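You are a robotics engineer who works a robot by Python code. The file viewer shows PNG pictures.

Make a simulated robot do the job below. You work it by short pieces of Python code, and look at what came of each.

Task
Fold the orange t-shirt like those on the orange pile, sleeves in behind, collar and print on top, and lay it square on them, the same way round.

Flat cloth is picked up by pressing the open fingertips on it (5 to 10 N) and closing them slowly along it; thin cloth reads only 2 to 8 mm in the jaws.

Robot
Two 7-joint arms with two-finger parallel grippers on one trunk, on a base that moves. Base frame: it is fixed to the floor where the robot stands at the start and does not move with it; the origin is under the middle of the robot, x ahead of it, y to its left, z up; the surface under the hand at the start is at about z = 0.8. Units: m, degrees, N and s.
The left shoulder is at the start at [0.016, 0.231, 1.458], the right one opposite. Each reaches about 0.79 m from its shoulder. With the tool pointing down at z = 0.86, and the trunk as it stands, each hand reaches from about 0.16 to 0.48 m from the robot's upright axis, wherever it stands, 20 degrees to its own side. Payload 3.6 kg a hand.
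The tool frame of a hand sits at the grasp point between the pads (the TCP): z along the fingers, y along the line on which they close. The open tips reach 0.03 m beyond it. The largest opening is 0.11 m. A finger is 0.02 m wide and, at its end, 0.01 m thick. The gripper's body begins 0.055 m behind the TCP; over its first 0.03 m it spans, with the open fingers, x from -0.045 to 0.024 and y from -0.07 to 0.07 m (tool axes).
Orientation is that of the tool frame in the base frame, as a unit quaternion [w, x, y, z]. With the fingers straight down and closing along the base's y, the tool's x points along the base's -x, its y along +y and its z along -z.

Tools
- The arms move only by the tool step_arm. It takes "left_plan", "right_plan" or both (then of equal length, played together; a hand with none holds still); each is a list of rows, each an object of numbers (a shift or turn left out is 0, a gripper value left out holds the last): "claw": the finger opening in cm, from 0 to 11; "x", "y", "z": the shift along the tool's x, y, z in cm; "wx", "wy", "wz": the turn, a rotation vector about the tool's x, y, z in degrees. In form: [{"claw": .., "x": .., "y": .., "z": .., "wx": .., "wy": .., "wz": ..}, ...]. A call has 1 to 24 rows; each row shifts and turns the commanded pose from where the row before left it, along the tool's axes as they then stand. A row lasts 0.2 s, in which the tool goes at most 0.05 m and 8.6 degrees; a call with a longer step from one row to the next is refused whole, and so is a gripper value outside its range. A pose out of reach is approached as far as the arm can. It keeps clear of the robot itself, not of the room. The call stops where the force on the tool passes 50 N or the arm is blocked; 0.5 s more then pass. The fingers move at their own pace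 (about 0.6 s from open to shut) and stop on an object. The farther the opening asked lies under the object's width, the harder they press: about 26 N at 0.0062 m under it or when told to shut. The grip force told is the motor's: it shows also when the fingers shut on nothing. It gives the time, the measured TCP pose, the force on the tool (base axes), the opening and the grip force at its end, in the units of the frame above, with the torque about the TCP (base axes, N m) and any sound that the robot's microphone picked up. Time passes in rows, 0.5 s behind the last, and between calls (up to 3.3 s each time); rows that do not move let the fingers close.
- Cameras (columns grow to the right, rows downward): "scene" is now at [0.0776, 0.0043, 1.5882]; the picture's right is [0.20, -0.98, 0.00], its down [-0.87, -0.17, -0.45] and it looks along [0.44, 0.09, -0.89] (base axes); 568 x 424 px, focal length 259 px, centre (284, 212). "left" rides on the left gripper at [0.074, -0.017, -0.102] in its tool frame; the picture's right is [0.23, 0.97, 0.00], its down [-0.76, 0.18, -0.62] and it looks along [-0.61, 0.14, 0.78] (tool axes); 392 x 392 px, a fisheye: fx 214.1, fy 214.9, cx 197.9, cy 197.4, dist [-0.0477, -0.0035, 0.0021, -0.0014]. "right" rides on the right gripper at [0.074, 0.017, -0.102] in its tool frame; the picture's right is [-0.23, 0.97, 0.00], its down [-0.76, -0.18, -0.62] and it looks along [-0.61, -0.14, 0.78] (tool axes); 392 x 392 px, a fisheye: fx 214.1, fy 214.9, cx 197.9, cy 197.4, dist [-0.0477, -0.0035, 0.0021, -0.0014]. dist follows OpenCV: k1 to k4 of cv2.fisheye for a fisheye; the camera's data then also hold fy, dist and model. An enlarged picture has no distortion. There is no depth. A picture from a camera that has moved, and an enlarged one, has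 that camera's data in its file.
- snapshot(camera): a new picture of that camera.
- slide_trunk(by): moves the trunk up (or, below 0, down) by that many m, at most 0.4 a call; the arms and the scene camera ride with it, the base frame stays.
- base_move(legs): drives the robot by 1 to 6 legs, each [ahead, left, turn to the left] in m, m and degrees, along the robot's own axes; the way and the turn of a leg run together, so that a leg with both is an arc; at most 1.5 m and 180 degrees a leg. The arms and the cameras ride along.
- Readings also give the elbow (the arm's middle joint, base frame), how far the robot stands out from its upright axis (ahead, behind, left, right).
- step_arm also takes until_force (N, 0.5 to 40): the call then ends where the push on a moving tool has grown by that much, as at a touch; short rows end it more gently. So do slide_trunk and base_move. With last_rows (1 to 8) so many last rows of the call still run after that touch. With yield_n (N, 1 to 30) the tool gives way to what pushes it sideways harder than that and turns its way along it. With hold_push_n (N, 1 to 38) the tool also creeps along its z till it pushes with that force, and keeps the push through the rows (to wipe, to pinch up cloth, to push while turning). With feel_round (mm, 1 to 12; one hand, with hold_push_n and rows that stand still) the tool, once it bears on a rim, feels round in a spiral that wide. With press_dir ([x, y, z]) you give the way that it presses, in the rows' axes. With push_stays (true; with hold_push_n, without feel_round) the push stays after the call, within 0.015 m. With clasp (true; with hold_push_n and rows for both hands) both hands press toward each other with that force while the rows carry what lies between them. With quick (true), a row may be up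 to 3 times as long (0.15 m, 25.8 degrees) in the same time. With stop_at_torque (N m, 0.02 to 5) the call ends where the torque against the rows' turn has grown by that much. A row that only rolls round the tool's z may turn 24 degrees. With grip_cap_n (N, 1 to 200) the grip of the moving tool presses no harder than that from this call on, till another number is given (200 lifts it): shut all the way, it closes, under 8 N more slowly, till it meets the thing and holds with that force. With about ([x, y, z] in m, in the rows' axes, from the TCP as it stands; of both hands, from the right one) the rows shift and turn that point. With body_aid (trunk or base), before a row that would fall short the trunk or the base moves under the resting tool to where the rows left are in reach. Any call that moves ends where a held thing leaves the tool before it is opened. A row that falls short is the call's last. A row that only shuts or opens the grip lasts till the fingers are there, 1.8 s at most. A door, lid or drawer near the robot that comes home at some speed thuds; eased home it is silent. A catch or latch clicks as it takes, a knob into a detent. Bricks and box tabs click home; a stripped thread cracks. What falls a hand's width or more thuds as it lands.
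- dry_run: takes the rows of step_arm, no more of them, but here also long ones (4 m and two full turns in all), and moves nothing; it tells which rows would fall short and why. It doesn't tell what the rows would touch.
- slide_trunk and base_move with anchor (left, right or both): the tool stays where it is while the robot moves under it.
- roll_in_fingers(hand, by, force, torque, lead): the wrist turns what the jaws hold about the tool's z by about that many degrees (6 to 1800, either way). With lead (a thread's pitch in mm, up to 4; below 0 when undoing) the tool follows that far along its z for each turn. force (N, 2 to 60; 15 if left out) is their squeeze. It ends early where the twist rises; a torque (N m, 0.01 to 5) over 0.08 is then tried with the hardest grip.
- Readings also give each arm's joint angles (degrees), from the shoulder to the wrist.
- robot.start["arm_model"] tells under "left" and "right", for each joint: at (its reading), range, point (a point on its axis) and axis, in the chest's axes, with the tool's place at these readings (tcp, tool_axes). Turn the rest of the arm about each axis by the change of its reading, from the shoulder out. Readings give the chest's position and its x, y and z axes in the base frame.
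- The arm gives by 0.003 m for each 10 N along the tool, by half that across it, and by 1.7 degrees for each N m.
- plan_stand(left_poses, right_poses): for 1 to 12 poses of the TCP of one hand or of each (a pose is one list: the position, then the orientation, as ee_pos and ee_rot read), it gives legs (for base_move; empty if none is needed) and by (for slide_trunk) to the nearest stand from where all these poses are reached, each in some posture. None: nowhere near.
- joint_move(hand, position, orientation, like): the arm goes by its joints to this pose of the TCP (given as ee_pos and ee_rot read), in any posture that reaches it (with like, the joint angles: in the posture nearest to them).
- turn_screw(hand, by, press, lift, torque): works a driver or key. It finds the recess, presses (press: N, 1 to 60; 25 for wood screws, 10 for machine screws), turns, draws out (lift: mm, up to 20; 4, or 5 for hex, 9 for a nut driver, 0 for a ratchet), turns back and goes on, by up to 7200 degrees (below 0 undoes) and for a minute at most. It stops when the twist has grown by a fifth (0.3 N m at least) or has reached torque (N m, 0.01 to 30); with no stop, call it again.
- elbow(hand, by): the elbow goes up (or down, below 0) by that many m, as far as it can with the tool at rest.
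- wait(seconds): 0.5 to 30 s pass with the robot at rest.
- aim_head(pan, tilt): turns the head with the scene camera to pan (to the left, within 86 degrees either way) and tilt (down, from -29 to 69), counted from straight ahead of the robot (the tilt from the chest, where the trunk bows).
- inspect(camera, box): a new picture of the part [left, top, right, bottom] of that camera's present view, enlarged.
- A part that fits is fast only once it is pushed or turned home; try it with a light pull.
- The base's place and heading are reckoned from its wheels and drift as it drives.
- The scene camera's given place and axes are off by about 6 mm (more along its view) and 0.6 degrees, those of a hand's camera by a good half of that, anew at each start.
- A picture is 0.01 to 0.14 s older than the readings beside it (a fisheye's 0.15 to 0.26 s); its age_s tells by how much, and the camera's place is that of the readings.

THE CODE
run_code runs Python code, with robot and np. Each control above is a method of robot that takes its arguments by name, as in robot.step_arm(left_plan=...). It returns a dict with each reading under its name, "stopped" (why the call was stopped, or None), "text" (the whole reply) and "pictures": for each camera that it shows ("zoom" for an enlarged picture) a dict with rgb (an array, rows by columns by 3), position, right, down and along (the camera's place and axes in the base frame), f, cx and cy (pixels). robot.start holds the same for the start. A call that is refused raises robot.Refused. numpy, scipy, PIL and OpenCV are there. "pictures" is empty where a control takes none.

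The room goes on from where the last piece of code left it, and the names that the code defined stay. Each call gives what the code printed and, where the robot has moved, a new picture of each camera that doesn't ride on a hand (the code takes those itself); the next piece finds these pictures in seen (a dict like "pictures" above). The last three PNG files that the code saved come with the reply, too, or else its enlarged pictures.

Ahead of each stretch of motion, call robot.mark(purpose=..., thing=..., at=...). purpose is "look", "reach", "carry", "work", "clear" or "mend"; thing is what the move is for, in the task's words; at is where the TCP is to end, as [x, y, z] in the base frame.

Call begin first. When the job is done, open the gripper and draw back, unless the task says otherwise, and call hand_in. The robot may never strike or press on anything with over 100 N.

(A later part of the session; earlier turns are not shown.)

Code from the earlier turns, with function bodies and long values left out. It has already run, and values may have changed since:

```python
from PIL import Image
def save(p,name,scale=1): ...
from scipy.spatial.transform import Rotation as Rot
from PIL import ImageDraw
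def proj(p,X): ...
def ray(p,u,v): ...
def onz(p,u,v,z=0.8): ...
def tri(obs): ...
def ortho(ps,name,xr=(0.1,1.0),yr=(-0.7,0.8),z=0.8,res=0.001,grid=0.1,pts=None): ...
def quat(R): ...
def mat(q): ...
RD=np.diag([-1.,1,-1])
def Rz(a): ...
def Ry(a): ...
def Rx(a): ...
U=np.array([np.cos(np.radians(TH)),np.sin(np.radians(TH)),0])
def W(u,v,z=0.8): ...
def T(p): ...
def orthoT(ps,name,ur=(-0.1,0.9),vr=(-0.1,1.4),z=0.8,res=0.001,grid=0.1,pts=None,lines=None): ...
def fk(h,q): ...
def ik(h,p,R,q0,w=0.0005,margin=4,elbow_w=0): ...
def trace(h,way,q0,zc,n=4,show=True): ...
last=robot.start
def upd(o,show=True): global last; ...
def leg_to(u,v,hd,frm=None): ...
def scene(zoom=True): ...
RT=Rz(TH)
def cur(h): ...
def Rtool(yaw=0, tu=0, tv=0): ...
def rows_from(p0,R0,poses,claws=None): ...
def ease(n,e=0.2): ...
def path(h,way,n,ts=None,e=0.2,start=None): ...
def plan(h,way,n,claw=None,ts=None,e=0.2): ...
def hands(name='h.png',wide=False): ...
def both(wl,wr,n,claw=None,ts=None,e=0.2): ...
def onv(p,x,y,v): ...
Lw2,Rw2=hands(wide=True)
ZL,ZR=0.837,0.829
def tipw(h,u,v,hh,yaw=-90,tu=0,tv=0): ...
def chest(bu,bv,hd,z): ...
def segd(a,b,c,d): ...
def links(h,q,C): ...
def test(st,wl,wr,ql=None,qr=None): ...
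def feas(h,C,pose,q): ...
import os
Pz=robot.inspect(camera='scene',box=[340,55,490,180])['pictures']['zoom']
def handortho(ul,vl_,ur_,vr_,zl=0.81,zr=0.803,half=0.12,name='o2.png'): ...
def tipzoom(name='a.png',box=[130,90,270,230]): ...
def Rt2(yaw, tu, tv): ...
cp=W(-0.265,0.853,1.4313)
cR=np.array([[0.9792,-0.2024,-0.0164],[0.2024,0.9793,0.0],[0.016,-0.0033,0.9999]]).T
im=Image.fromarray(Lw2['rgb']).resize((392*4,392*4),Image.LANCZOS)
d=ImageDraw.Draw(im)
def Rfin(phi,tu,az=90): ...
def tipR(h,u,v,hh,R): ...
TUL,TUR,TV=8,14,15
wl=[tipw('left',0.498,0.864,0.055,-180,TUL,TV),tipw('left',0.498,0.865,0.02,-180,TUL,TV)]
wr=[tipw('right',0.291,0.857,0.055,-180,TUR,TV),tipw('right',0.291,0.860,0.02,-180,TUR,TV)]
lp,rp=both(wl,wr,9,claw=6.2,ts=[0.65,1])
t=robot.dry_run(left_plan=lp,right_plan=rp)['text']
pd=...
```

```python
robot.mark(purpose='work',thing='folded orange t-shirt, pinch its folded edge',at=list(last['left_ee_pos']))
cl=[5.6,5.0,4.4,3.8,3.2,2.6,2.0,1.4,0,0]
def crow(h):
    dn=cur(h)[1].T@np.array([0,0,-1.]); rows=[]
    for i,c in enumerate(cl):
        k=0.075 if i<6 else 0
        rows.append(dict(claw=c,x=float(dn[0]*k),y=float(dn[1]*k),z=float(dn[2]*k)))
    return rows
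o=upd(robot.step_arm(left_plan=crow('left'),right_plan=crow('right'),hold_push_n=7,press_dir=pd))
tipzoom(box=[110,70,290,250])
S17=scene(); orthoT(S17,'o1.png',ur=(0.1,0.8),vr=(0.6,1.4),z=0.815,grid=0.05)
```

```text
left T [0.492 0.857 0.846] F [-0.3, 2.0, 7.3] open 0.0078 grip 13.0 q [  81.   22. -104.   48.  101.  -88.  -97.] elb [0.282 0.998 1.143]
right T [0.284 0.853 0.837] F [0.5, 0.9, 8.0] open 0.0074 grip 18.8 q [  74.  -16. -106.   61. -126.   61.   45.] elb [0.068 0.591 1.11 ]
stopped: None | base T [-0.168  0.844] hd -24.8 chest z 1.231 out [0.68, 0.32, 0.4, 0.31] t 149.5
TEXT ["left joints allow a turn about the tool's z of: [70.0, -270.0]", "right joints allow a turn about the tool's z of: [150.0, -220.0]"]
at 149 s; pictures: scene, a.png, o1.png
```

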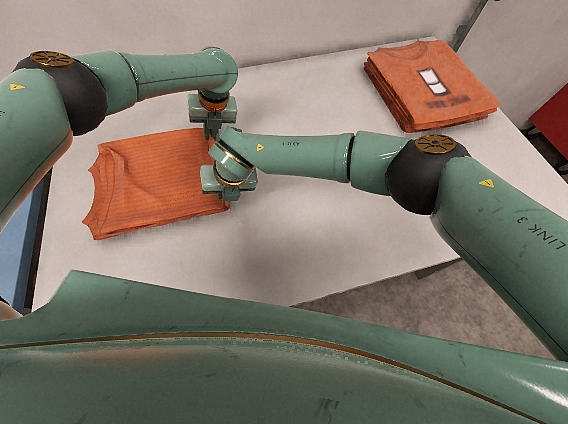

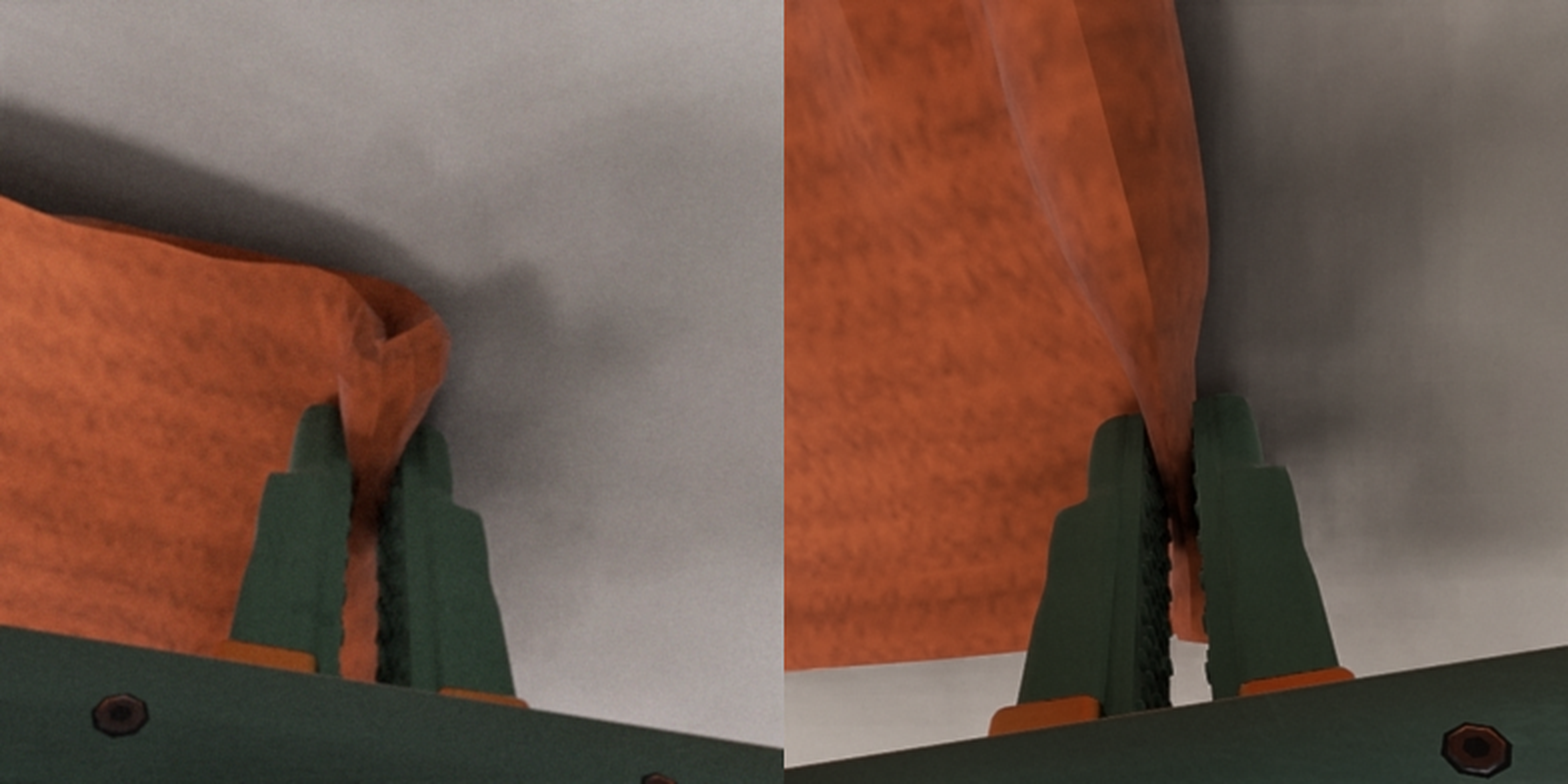

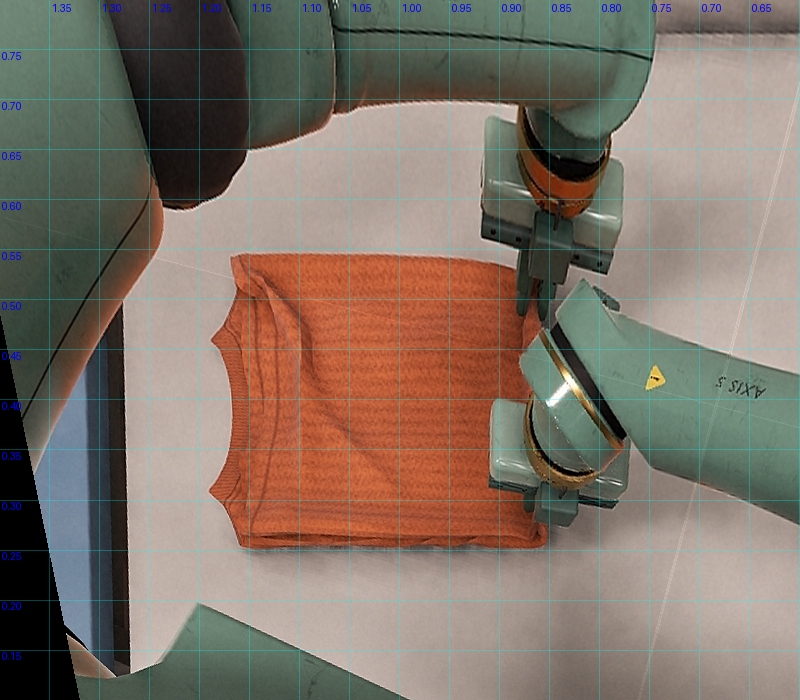

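```python
def tipof(h):
    p,R=cur(h); return T(p+0.03*R[:,2])
print(tipof('left'),tipof('right'))
DL=np.array([0.003,0.002,0.0]); HALF=0.1005
def pair(u,v,hh,az,phi,half=HALF):
    # az: turn of the packet (0 as picked, 90 as on the pile); (u,v): middle between the fingertips
    e=np.array([np.cos(np.radians(az)),np.sin(np.radians(az))])
    L=np.array([u,v])+half*e+DL[:2]; R_=np.array([u,v])-half*e-DL[:2]
    return tipR('left',L[0],L[1],hh,Rfin(phi,TUL,az)),tipR('right',R_[0],R_[1],hh,Rfin(phi,TUR,az))
a,b=pair(0.394,0.862,0.01,0,-15)
print(T(a[0]),np.degrees(Rot.from_matrix(a[1]@cur('left')[1].T).magnitude()),T(b[0]),np.degrees(Rot.from_matrix(b[1]@cur('right')[1].T).magnitude()))
def pairs(lst):
    ps=[pair(*x) for x in lst]; return [p[0] for p in ps],[p[1] for p in ps]
for lst in ([(0.394,0.885,0.08,0,-18),(0.394,0.905,0.22,0,-18),(0.394,0.89,0.36,0,-10)],
            [(0.394,0.88,0.08,0,-16),(0.394,0.89,0.22,0,-14),(0.394,0.87,0.36,0,-6)]):
    wl,wr=pairs(lst); lp,rp=both(wl,wr,22,claw=0)
    print(robot.dry_run(left_plan=lp,right_plan=rp)['text'])
```

```text
[0.496 0.865 0.817] [0.291 0.861 0.808]
[0.493 0.856 0.846] 0.5962503061115874 [0.283 0.852 0.837] 0.2622030528061894
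left max step cm 1.9 deg 1.1
right max step cm 1.9 deg 1.1
every row is in reach
left max step cm 1.9 deg 1.1
right max step cm 1.9 deg 1.1
every row is in reach
at 149 s; pictures: scene
```

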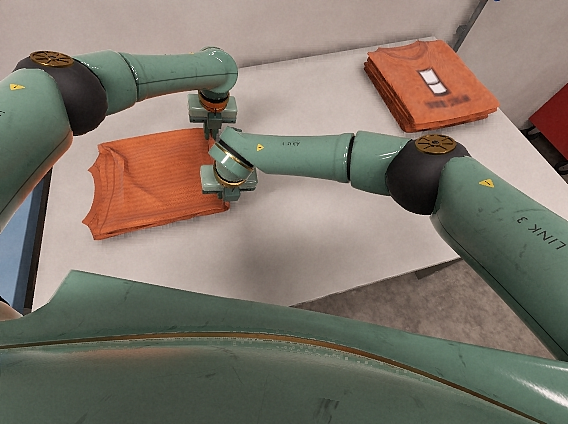

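```python
wl,wr=pairs([(0.394,0.885,0.08,0,-18),(0.394,0.905,0.22,0,-18),(0.394,0.895,0.365,0,-10)]); lp,rp=both(wl,wr,24,claw=0)
t=robot.dry_run(left_plan=lp,right_plan=rp)['text'];print(t)
if 'every row' in t:
    robot.mark(purpose='carry',thing='folded orange t-shirt',at=wl[-1][0].tolist())
    o=upd(robot.step_arm(left_plan=lp,right_plan=rp))
    hands(wide=True)
    z=robot.inspect(camera='scene',box=[90,0,330,230])['pictures']['zoom']; save(z,'b.png',2)
```

```text
left max step cm 1.8 deg 1.0
right max step cm 1.8 deg 1.0
every row is in reach
left T [0.496 0.895 1.199] F [-2.3, 0.9, -0.5] open 0.0074 grip 12.0 q [ 119.   35. -102.   64.  140. -128.  -84.] elb [0.278 1.074 1.329]
right T [0.285 0.889 1.189] F [2.1, 0.2, -0.5] open 0.007 grip 17.7 q [ 118.  -22.  -86.   61. -107.   97.   32.] elb [0.073 0.624 1.333]
stopped: None | base T [-0.168  0.844] hd -24.8 chest z 1.2312 out [0.66, 0.32, 0.47, 0.31] t 154.7
TEXT ["left joints allow a turn about the tool's z of: [110.0, -280.0]", "right joints allow a turn about the tool's z of: [140.0, -200.0]"]
at 156 s; pictures: scene, h.png, b.png
```

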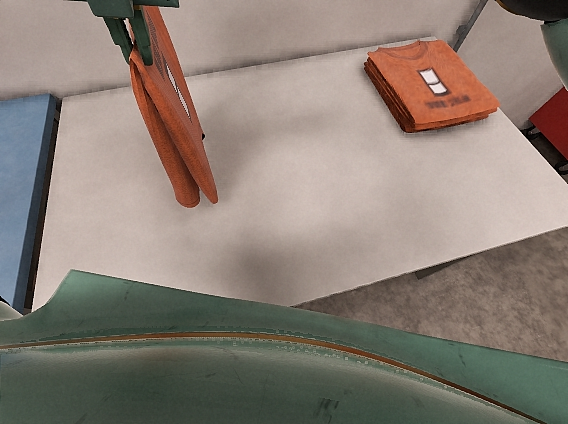

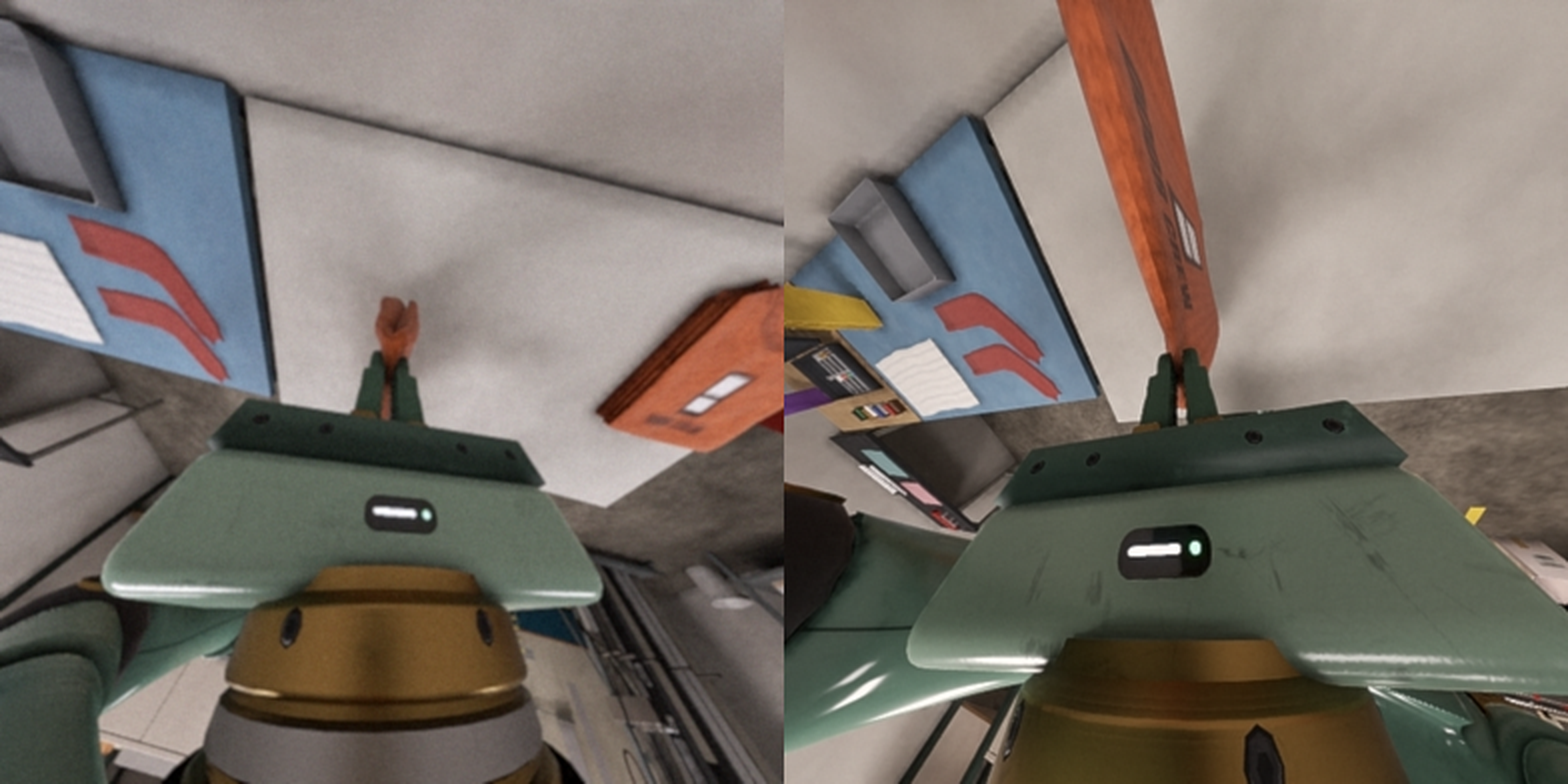

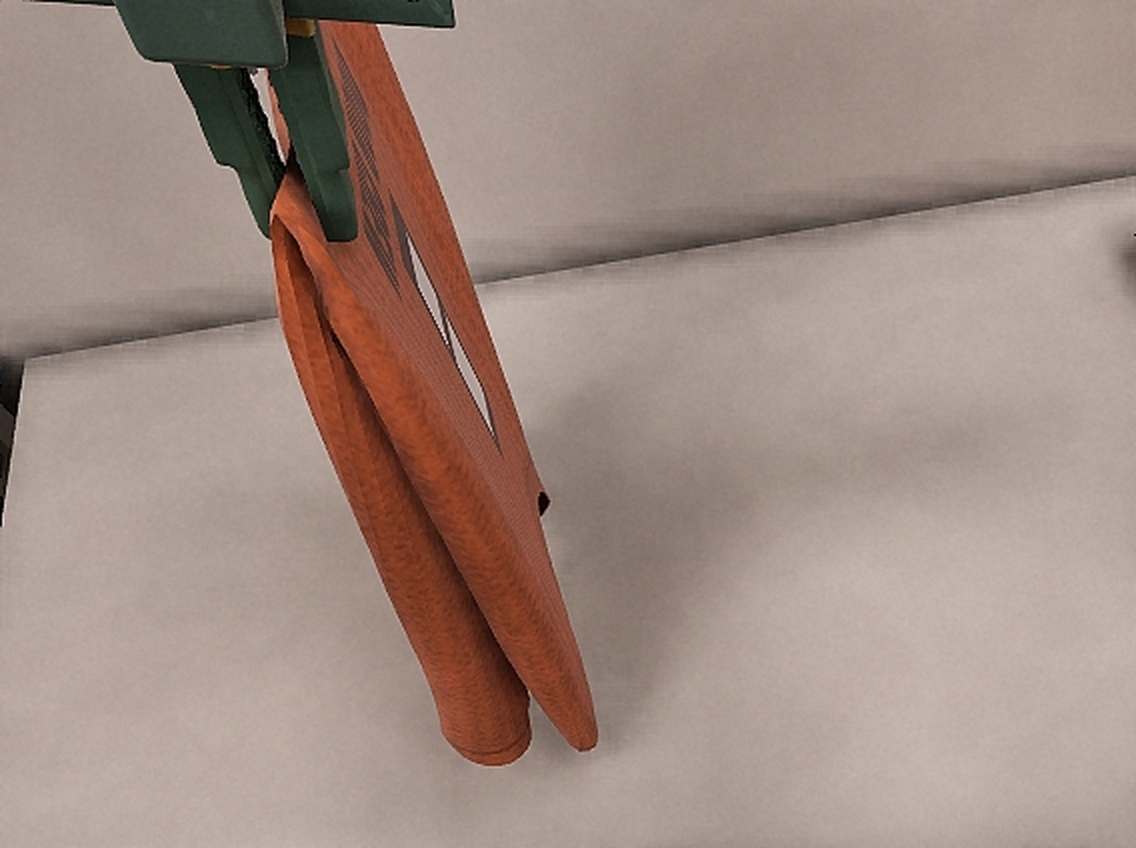

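```python
HALF=0.0985
def pairs(lst):
    ps=[pair(*x,half=HALF) for x in lst]; return [p[0] for p in ps],[p[1] for p in ps]
wl,wr=pairs([(0.392,0.82,0.39,20,3),(0.385,0.73,0.41,43,22),(0.378,0.64,0.42,65.2,45)]); lp,rp=both(wl,wr,24,claw=0,ts=[1,2,3])
t=robot.dry_run(left_plan=lp,right_plan=rp)['text'];print(t)
pl_=path('left',wl,24,[1,2,3]);pr_=path('right',wr,24,[1,2,3])
print([round(float(np.linalg.norm((a[0]+0.03*a[1][:,2])-(b[0]+0.03*b[1][:,2]))),4) for a,b in zip(pl_,pr_)], np.linalg.norm(tipof('left')-tipof('right')))
```

```text
left max step cm 1.2 deg 4.7
right max step cm 1.8 deg 4.7
every row is in reach
[0.2077, 0.2075, 0.2072, 0.2066, 0.2059, 0.2052, 0.2046, 0.2042, 0.2042, 0.2041, 0.2039, 0.2039, 0.2039, 0.2041, 0.2042, 0.2043, 0.2043, 0.2042, 0.2041, 0.2039, 0.2037, 0.2035, 0.2034, 0.2033] 0.20781160709352964
at 156 s; pictures: scene
```

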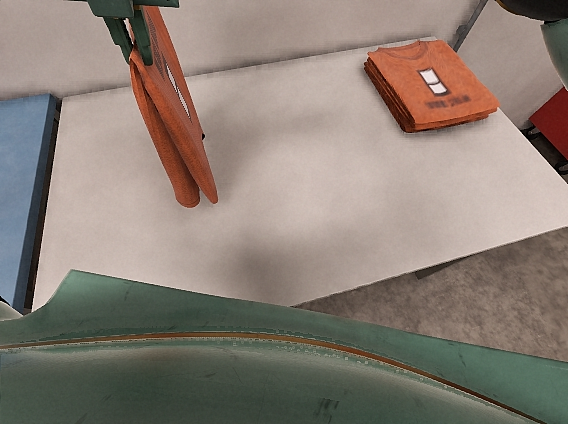

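```python
robot.mark(purpose='carry',thing='folded orange t-shirt, to the orange pile',at=W(0.41,0.30,1.25).tolist())
o=upd(robot.step_arm(left_plan=lp,right_plan=rp))
ok=o['left_opening']>0.005 and o['right_opening']>0.005 and not o['stopped']
if ok:
    lg=leg_to(-0.168,0.165,0); print(lg)
    o=upd(robot.base_move(legs=[lg]))
Lw,Rw=hands(wide=True)
S18=scene(); orthoT(S18,'o1.png',ur=(-0.05,0.85),vr=(-0.15,0.65),z=0.803,grid=0.05)
```

```text
left T [0.402 0.735 1.248] F [-0.6, -0.9, -0.6] open 0.007 grip 11.9 q [ 134.   29. -110.  102.  104.  -91.   14.] elb [0.247 1.055 1.397]
right T [0.311 0.55  1.24 ] F [0.1, 1.9, -0.5] open 0.0066 grip 16.4 q [ 124.   30.  -99.  103. -126.   74.  -36.] elb [-0.047  0.375  1.36 ]
stopped: None | base T [-0.168  0.844] hd -24.8 chest z 1.2311 out [0.6, 0.32, 0.44, 0.44] t 160.7
TEXT ["left joints allow a turn about the tool's z of: [190.0, -160.0]", "right joints allow a turn about the tool's z of: [240.0, -150.0]"]
[0.14745075229562016, -0.6683756078570637, 24.799999999999997]
left T [0.388 0.313 1.248] F [-0.2, -1.2, -0.6] open 0.007 grip 11.3 q [ 134.   29. -110.  102.  104.  -91.   14.] elb [0.116 0.541 1.397]
right T [0.381 0.107 1.24 ] F [-0.7, 1.7, -0.4] open 0.0066 grip 16.5 q [ 124.   30.  -99.  103. -126.   74.  -36.] elb [ 0.125 -0.199  1.36 ]
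stopped: stopped in leg 1: the robot was blocked (the scanner: something stands in the base's way); the commanded pose is now the measured one | base T [-0.18   0.177] hd -1.1 chest z 1.2315 out [0.6, 0.31, 0.44, 0.44] t 169.2
TEXT ['stops so far: 1', "stopped in leg 1: the robot was blocked (the scanner: something stands in the base's way); the commanded pose is now the measured one"]
at 169 s; pictures: scene, h.png, o1.png
```

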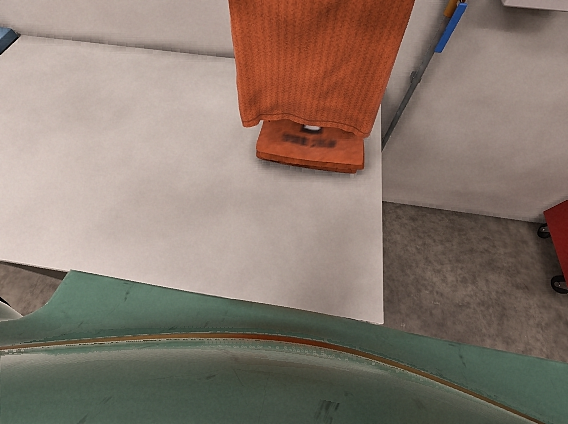

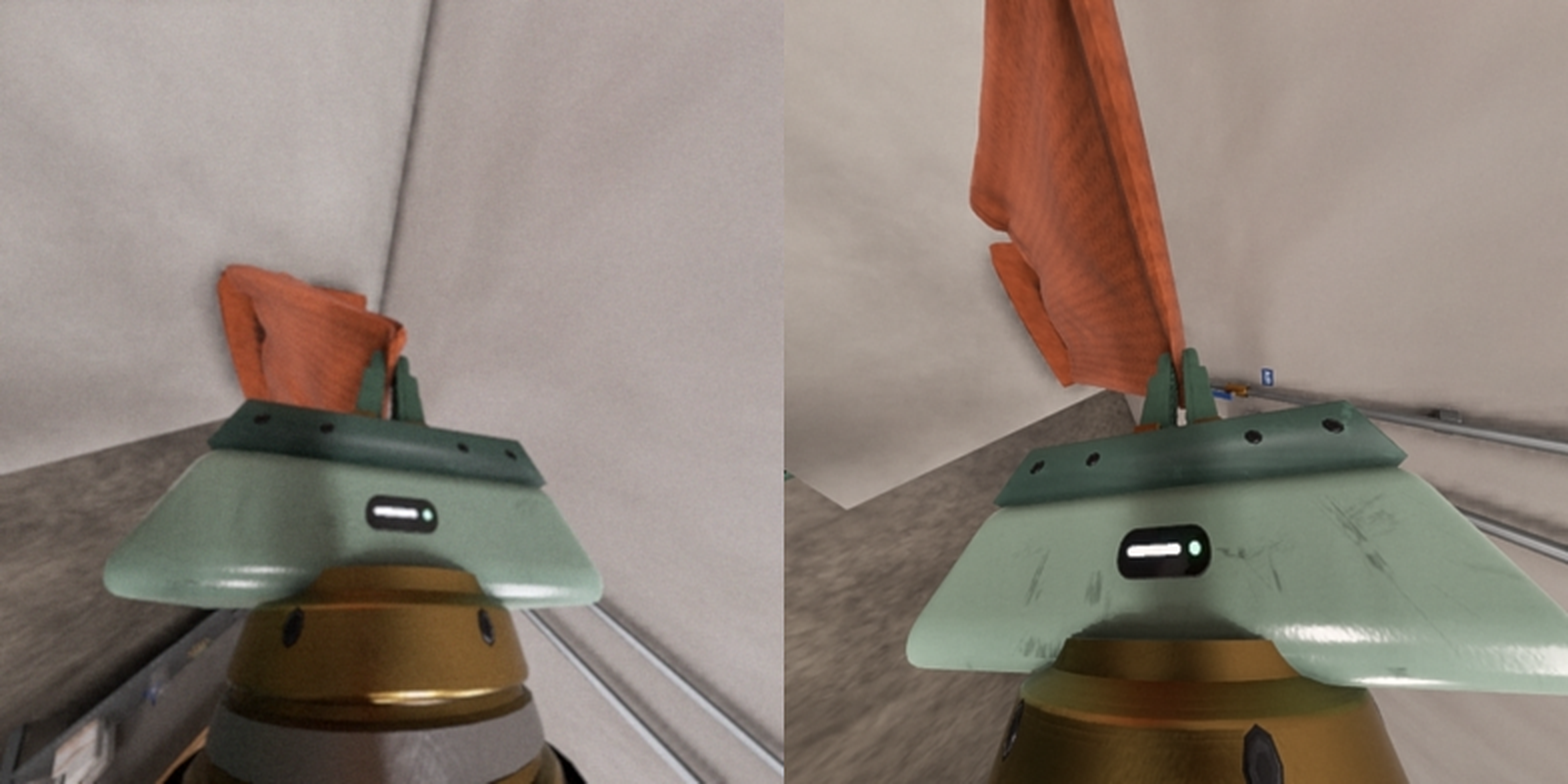

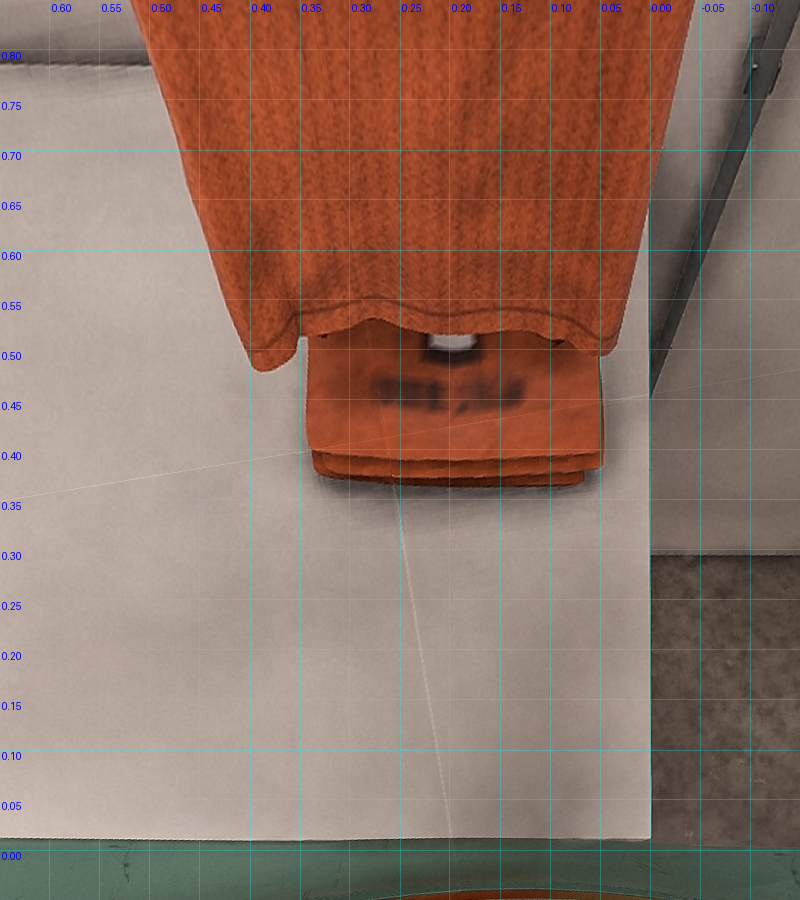

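```python
for uf,phi,hh in ((0.66,80,0.39),(0.68,80,0.39),(0.68,88,0.39),(0.69,88,0.39),(0.70,88,0.39)):
    wl,wr=pairs([(0.55,0.2,0.415,90,66),(uf,0.195,hh,90,phi)]); lp,rp=both(wl,wr,20,claw=0)
    print(uf,phi,robot.dry_run(left_plan=lp,right_plan=rp)['text'])
for zc in (1.23,1.17,1.12,1.08):
  for phi in (80,90):
    C=chest(-0.18,0.177,-1.1,zc)
    res=[]
    for h,v,tu,q0 in (('left',0.295,8,[100,0,-80,40,40,-40,-20.]),('right',0.095,14,[100,0,-90,40,-130,20,-50.])):
        q=np.array(q0);lim=None
        for u in np.arange(0.65,0.76,0.005):
            q2,e=feas(h,C,tipR(h,u,v,0.375,Rfin(phi,tu)),q)
            if e<0.002:q=q2;lim=u
        res.append(round(lim,3))
    print(zc,phi,res)
```

```text
left max step cm 1.5 deg 2.3
right max step cm 1.5 deg 2.2
0.66 80 every row is in reach
left max step cm 1.6 deg 2.5
right max step cm 1.6 deg 2.4
0.68 80 left hand would fall short: row 20 (row 20: the arm is stretched; short by 0.003 m and 0.0 degrees; the last pose is in reach with the trunk moved by -0.05 m; with body_aid the robot looks for a place from which the rows are in reach)
left max step cm 1.6 deg 2.7
right max step cm 1.6 deg 2.7
0.68 88 right hand would fall short: row 16, 17, 18, 19 (row 16: joint 5 at its end (1 is at the shoulder); short by 0.01 m and 2.0 degrees; another posture of the arm reaches the last pose; with body_aid the robot looks for a place from which the rows are in reach)
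left max step cm 1.7 deg 2.6
right max step cm 1.7 deg 2.6
0.69 88 left hand would fall short: row 19, 20 (row 19: the arm is stretched; short by 0.006 m and 1.0 degrees; the last pose is in reach with the trunk moved by -0.05 m; with body_aid the robot looks for a place from which the rows are in reach)
right hand would fall short: row 17 (row 17: joint 5 at its end (1 is at the shoulder); short by 0.008 m and 2.0 degrees; the last pose is in reach with the trunk moved by -0.05 m; with body_aid the robot looks for a place from which the rows are in reach)
left max step cm 1.7 deg 2.7
right max step cm 1.7 deg 2.6
0.7 88 left hand would fall short: row 18, 19, 20 (row 18: the arm is stretched; short by 0.007 m and 1.0 degrees; the last pose is in reach with the trunk moved by -0.1 m; with body_aid the robot looks for a place from which the rows are in reach)
right hand would fall short: row 18, 19, 20 (row 18: the arm is stretched; short by 0.003 m and 0.0 degrees; the last pose is in reach with the trunk moved by -0.05 m; with body_aid the robot looks for a place from which the rows are in reach)
1.23 80 [np.float64(0.685), np.float64(0.68)]
1.23 90 [np.float64(0.685), np.float64(0.68)]
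1.17 80 [np.float64(0.7), np.float64(0.695)]
1.17 90 [np.float64(0.705), np.float64(0.7)]
1.12 80 [np.float64(0.71), np.float64(0.71)]
1.12 90 [np.float64(0.72), np.float64(0.715)]
1.08 80 [np.float64(0.72), np.float64(0.715)]
1.08 90 [np.float64(0.73), np.float64(0.725)]
at 169 s; pictures: scene
```

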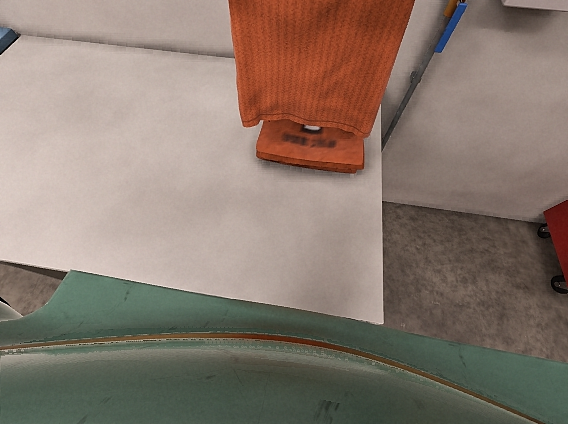

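```python
robot.mark(purpose='carry',thing='folded orange t-shirt, onto the orange pile',at=W(0.66,0.295,1.2).tolist())
o=upd(robot.slide_trunk(by=-0.075,anchor='both'))
for uf,phi in ((0.695,80),(0.69,80),(0.685,78),(0.68,76)):
    wl,wr=pairs([(0.55,0.2,0.42,90,64),(uf,0.196,0.40,90,phi)]); lp,rp=both(wl,wr,24,claw=0,e=0.35)
    t=robot.dry_run(left_plan=lp,right_plan=rp)['text'];print(uf,phi,t)
    if 'every row' in t: break
if 'every row' in t and not o['stopped']:
    o=upd(robot.step_arm(left_plan=lp,right_plan=rp))
    Lw,Rw=hands(wide=True)
    z=robot.inspect(camera='scene',box=[220,0,420,150])['pictures']['zoom']; save(z,'b.png',2)
    print(tipof('left'),tipof('right'))
```

```text
left T [0.388 0.313 1.249] F [0.0, -1.1, -0.4] open 0.007 grip 11.4 q [ 145.   29. -106.   98.  116.  -99.   10.] elb [0.115 0.54  1.351]
right T [0.381 0.107 1.241] F [-0.8, 1.6, -0.4] open 0.0066 grip 16.5 q [ 136.   29.  -95.   99. -118.   82.  -44.] elb [ 0.13  -0.196  1.317]
stopped: None | base T [-0.18   0.177] hd -1.1 chest z 1.156 out [0.6, 0.31, 0.44, 0.43] t 171.0
TEXT ['stops so far: 1']
left max step cm 1.6 deg 2.3
right max step cm 1.7 deg 2.2
0.695 80 every row is in reach
left T [0.668 0.294 1.21 ] F [0.8, 0.4, -0.1] open 0.007 grip 11.6 q [ 110.  -11. -107.    6.   62.  -36.  -25.] elb [0.202 0.327 1.196]
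right T [0.662 0.089 1.204] F [-1.4, 1.6, -0.4] open 0.0066 grip 16.1 q [ 108.    1.  -89.   25. -122.   23.  -64.] elb [ 0.207 -0.045  1.197]
stopped: None | base T [-0.18   0.177] hd -1.1 chest z 1.1565 out [0.88, 0.31, 0.3, 0.3] t 177.4
TEXT ["left joints allow a turn about the tool's z of: [0.0, 0.0]", "right joints allow a turn about the tool's z of: [260.0, -120.0]", 'stops so far: 1']
[0.697 0.298 1.205] [0.691 0.096 1.199]
at 178 s; pictures: scene, h.png, b.png
```

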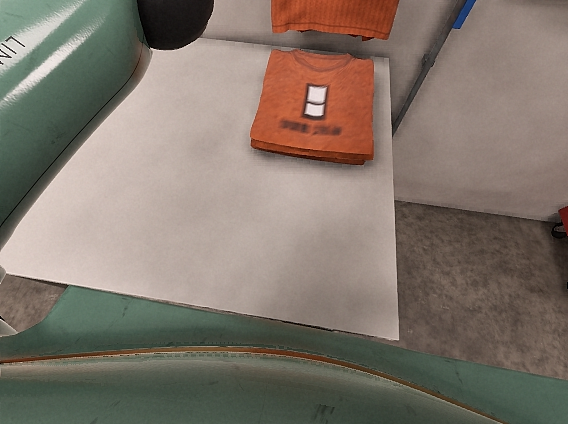

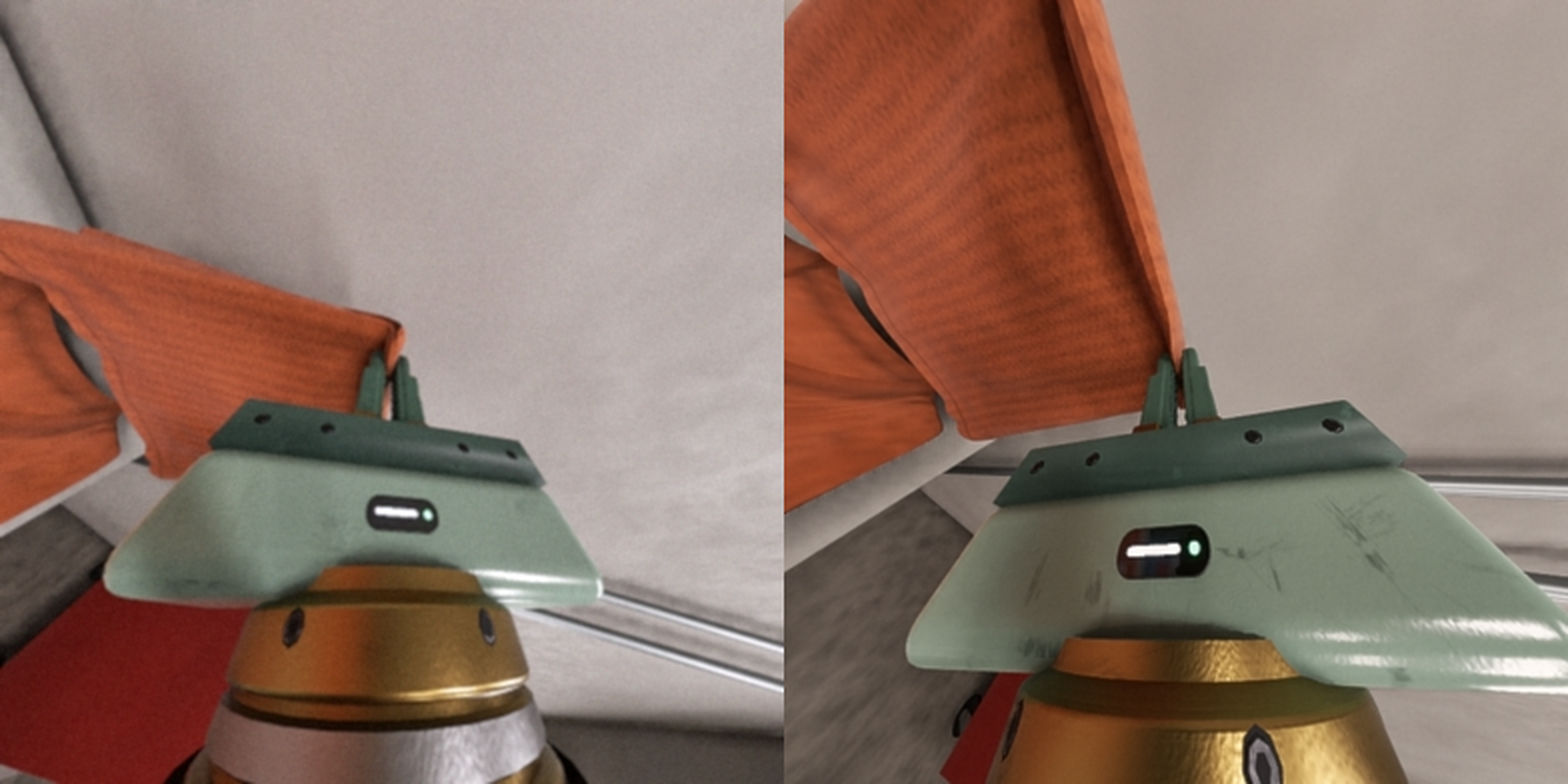

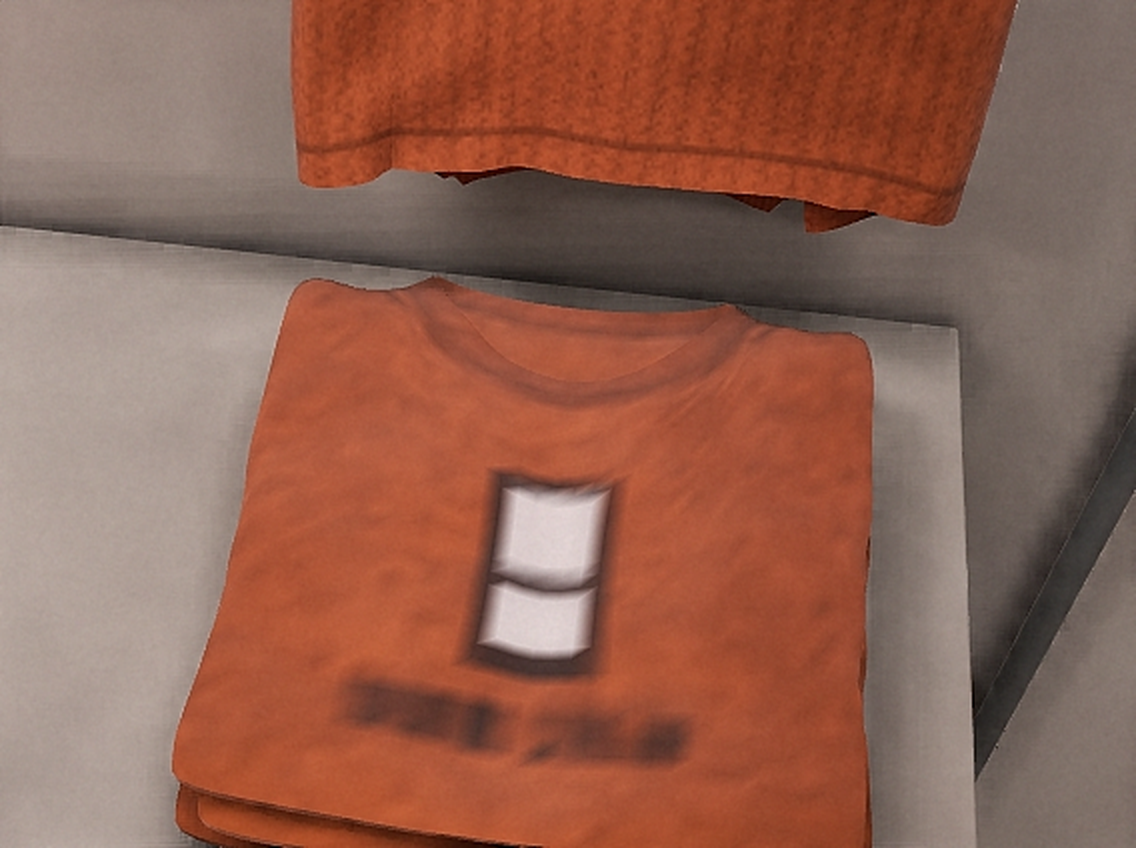

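```python
PZ=z
PZ2=robot.inspect(camera='scene',box=[230,35,410,170])['pictures']['zoom']
orthoT([PZ2],'a.png',ur=(0.28,0.78),vr=(-0.05,0.45),z=0.847,res=0.0006,grid=0.05)
# hem corner (right) and hem middle
print('hem right corner',T(tri([(PZ,945/2,225/2),(Rw,(965-784)/2,438/2),(Lw,160/2,478/2)])))
print('hem mid notch',T(tri([(PZ,530/2,167/2),(Rw,(862-784)/2,280/2)])))
def onu(p,x,y,u):
    d=ray(p,x,y); o_=np.asarray(p['position']); t=(u-T(o_)[0])/(d@U); return T(o_+t*d)
for u in (0.69,0.71,0.73): print(u,onu(PZ,300/2,183/2,u),onu(PZ,957/2,220/2,u),onu(PZ,465/2,184/2,u),onu(PZ,772/2,212/2,u))
# pile height: print corner seen from two stands
print('pile print corner',T(tri([(PZ,497/2,470/2),(Pz,*proj(Pz,W(0.563,0.221,0.847)))])))
zl=robot.inspect(camera='left',box=[0,40,180,260])['pictures']['zoom'];zr=robot.inspect(camera='right',box=[0,40,180,260])['pictures']['zoom']
Image.fromarray(np.hstack([zl['rgb'],zr['rgb']])).resize((1568,784),Image.LANCZOS).save('h.png')
```

```text
hem right corner [0.671 0.046 0.914]
hem mid notch [0.684 0.228 0.91 ]
0.69 [0.69  0.335 0.891] [0.69  0.039 0.902] [0.69  0.258 0.897] [0.69  0.119 0.898]
0.71 [0.71  0.339 0.88 ] [0.71  0.034 0.891] [0.71  0.26  0.886] [0.71  0.117 0.887]
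0.73 [0.73  0.343 0.869] [0.73 0.03 0.88] [0.73  0.262 0.876] [0.73  0.115 0.876]
pile print corner [0.559 0.223 0.851]
at 178 s; pictures: a.png, h.png
```

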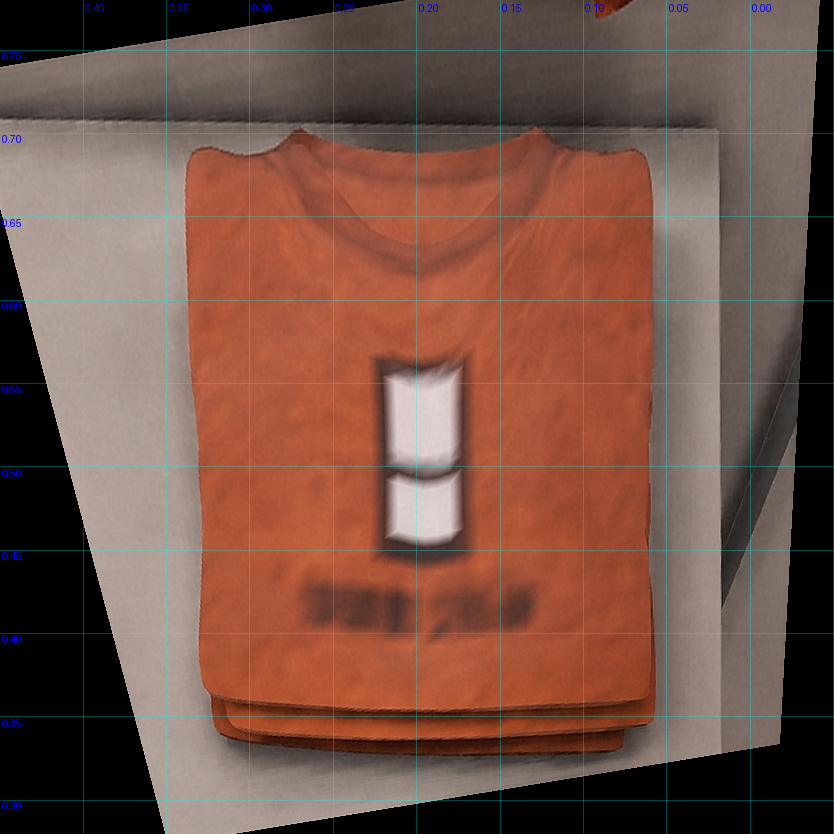

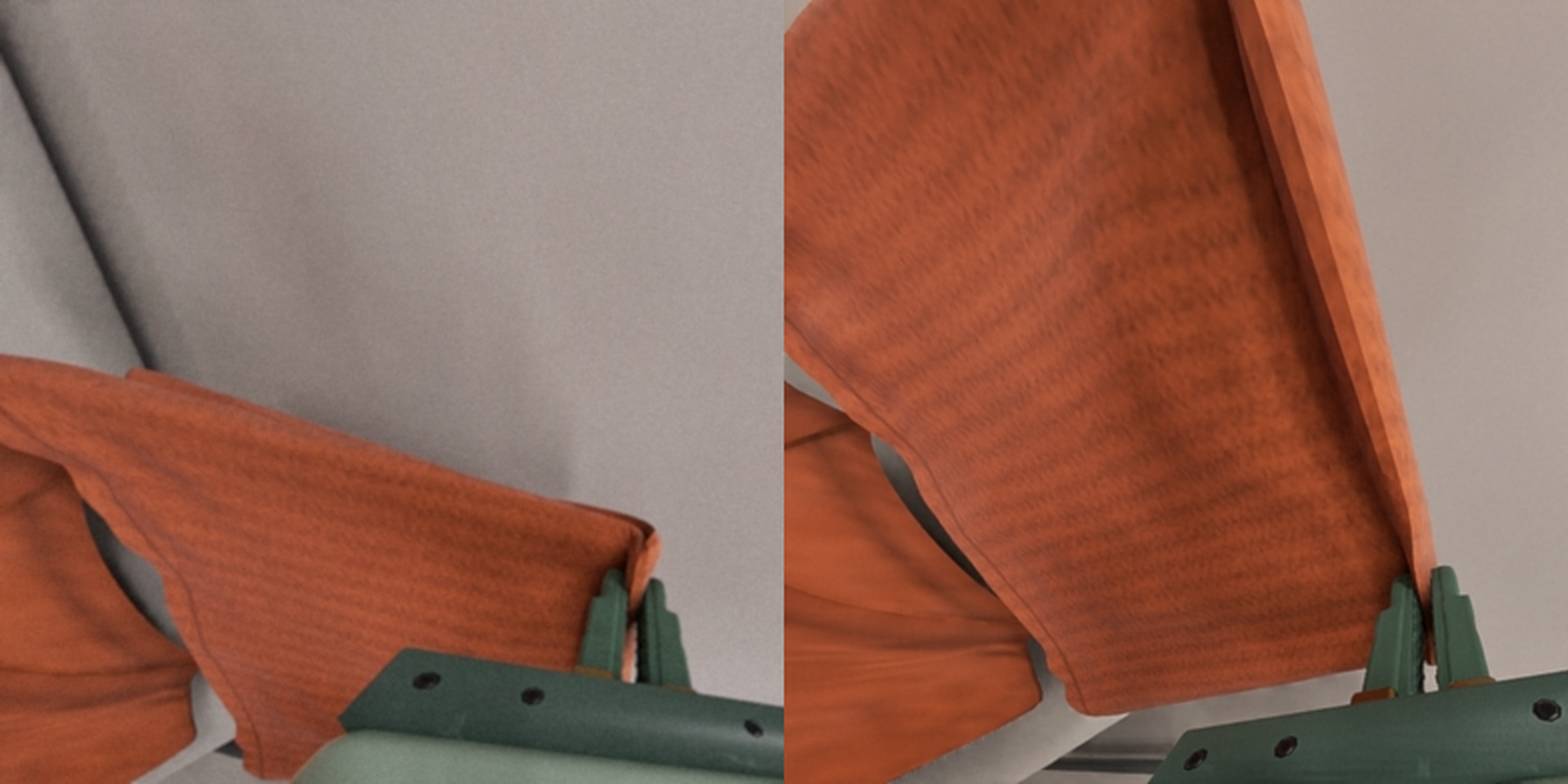

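```python
H0=0.045
wl,wr=pairs([(0.690,0.202,H0+0.315,90.3,79),(0.672,0.203,H0+0.291,90.5,77),(0.61,0.203,H0+0.25,90.5,73),(0.55,0.202,H0+0.20,90.5,69)]); lp,rp=both(wl,wr,20,claw=0,e=0.25)
t=robot.dry_run(left_plan=lp,right_plan=rp)['text'];print(t)
if 'every row' in t:
    robot.mark(purpose='carry',thing='folded orange t-shirt, onto the orange pile',at=W(0.36,0.298,0.885).tolist())
    o=upd(robot.step_arm(left_plan=lp,right_plan=rp))
    Lw,Rw=hands(wide=True)
    z=robot.inspect(camera='scene',box=[220,10,420,170])['pictures']['zoom']; save(z,'b.png',2)
```

```text
left max step cm 1.4 deg 0.9
right max step cm 1.4 deg 0.9
right hand would fall short: row 15, 16, 17, 18 (row 15: joint 5 at its end (1 is at the shoulder); short by 0.012 m and 0.0 degrees; another posture of the arm reaches the last pose; with body_aid the robot looks for a place from which the rows are in reach)
at 178 s; pictures: scene
```

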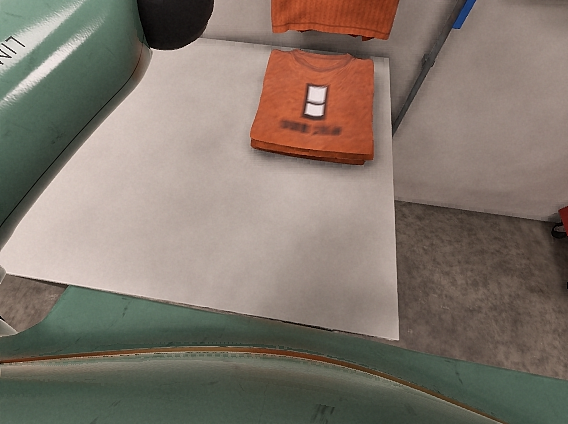

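```python
base_pts=[(0.688,0.202,0.315,90.3),(0.670,0.203,0.291,90.5),(0.61,0.203,0.25,90.5),(0.55,0.202,0.20,90.5),(0.495,0.201,0.15,90.5),(0.42,0.2,0.07,90.5),(0.385,0.2,0.02,90.5)]
for ph in ([77,72,62,56,53,52,52],[77,70,58,50,46,45,45],[76,68,54,45,40,38,38]):
    wl,wr=pairs([(u,v,H0+H,az,p) for (u,v,H,az),p in zip(base_pts,ph)]); lp,rp=both(wl,wr,24,claw=0,e=0.2)
    print(ph,robot.dry_run(left_plan=lp,right_plan=rp)['text'])
```

```text
left max step cm 2.3 deg 3.6
right max step cm 2.3 deg 3.6
[77, 72, 62, 56, 53, 52, 52] right hand would fall short: row 18, 19, 20, 21, 22, 23, 24 (row 18: joint 5 at its end (1 is at the shoulder); short by 0.012 m and 0.0 degrees; another posture of the arm reaches the last pose; with body_aid the robot looks for a place from which the rows are in reach)
left max step cm 2.4 deg 4.0
right max step cm 2.4 deg 4.0
[77, 70, 58, 50, 46, 45, 45] right hand would fall short: row 22, 23, 24 (row 22: joint 5 at its end (1 is at the shoulder); short by 0.013 m and 0.0 degrees; another posture of the arm reaches the last pose; with body_aid the robot looks for a place from which the rows are in reach)
left max step cm 2.4 deg 4.1
right max step cm 2.5 deg 4.1
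[76, 68, 54, 45, 40, 38, 38] every row is in reach
at 178 s; pictures: scene
```

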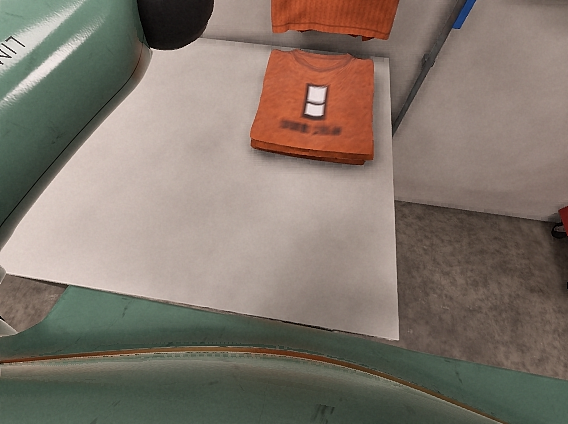

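```python
ph=[76,68,54,45,40,38,38]
full=[(u,v,H0+H,az,p) for (u,v,H,az),p in zip(base_pts,ph)]
wl,wr=pairs(full[:4]); lp,rp=both(wl,wr,20,claw=0,e=0.25,ts=[0.045,0.075,0.15,0.228])
t=robot.dry_run(left_plan=lp,right_plan=rp)['text'];print(t)
if 'every row' in t:
    robot.mark(purpose='carry',thing='folded orange t-shirt, onto the orange pile',at=W(0.37,0.298,0.895).tolist())
    o=upd(robot.step_arm(left_plan=lp,right_plan=rp))
    Lw,Rw=hands(wide=True)
    z=robot.inspect(camera='scene',box=[220,10,420,170])['pictures']['zoom']; save(z,'b.png',2)
```

```text
left max step cm 1.3 deg 3.8
right max step cm 1.3 deg 3.8
every row is in reach
left T [0.532 0.297 1.074] F [0.5, -0.4, -0.2] open 0.007 grip 11.0 q [ 115.   18. -104.   73.   86.  -82.    1.] elb [0.204 0.483 1.223]
right T [0.527 0.094 1.064] F [-0.9, 1.0, 0.0] open 0.0066 grip 16.4 q [ 110.   22.  -99.   74. -124.   58.  -49.] elb [ 0.192 -0.158  1.202]
stopped: None | base T [-0.18   0.177] hd -1.1 chest z 1.156 out [0.74, 0.31, 0.38, 0.4] t 182.5
TEXT ["left joints allow a turn about the tool's z of: [170.0, -170.0]", "right joints allow a turn about the tool's z of: [250.0, -130.0]", 'stops so far: 1']
at 183 s; pictures: scene, h.png, b.png
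```

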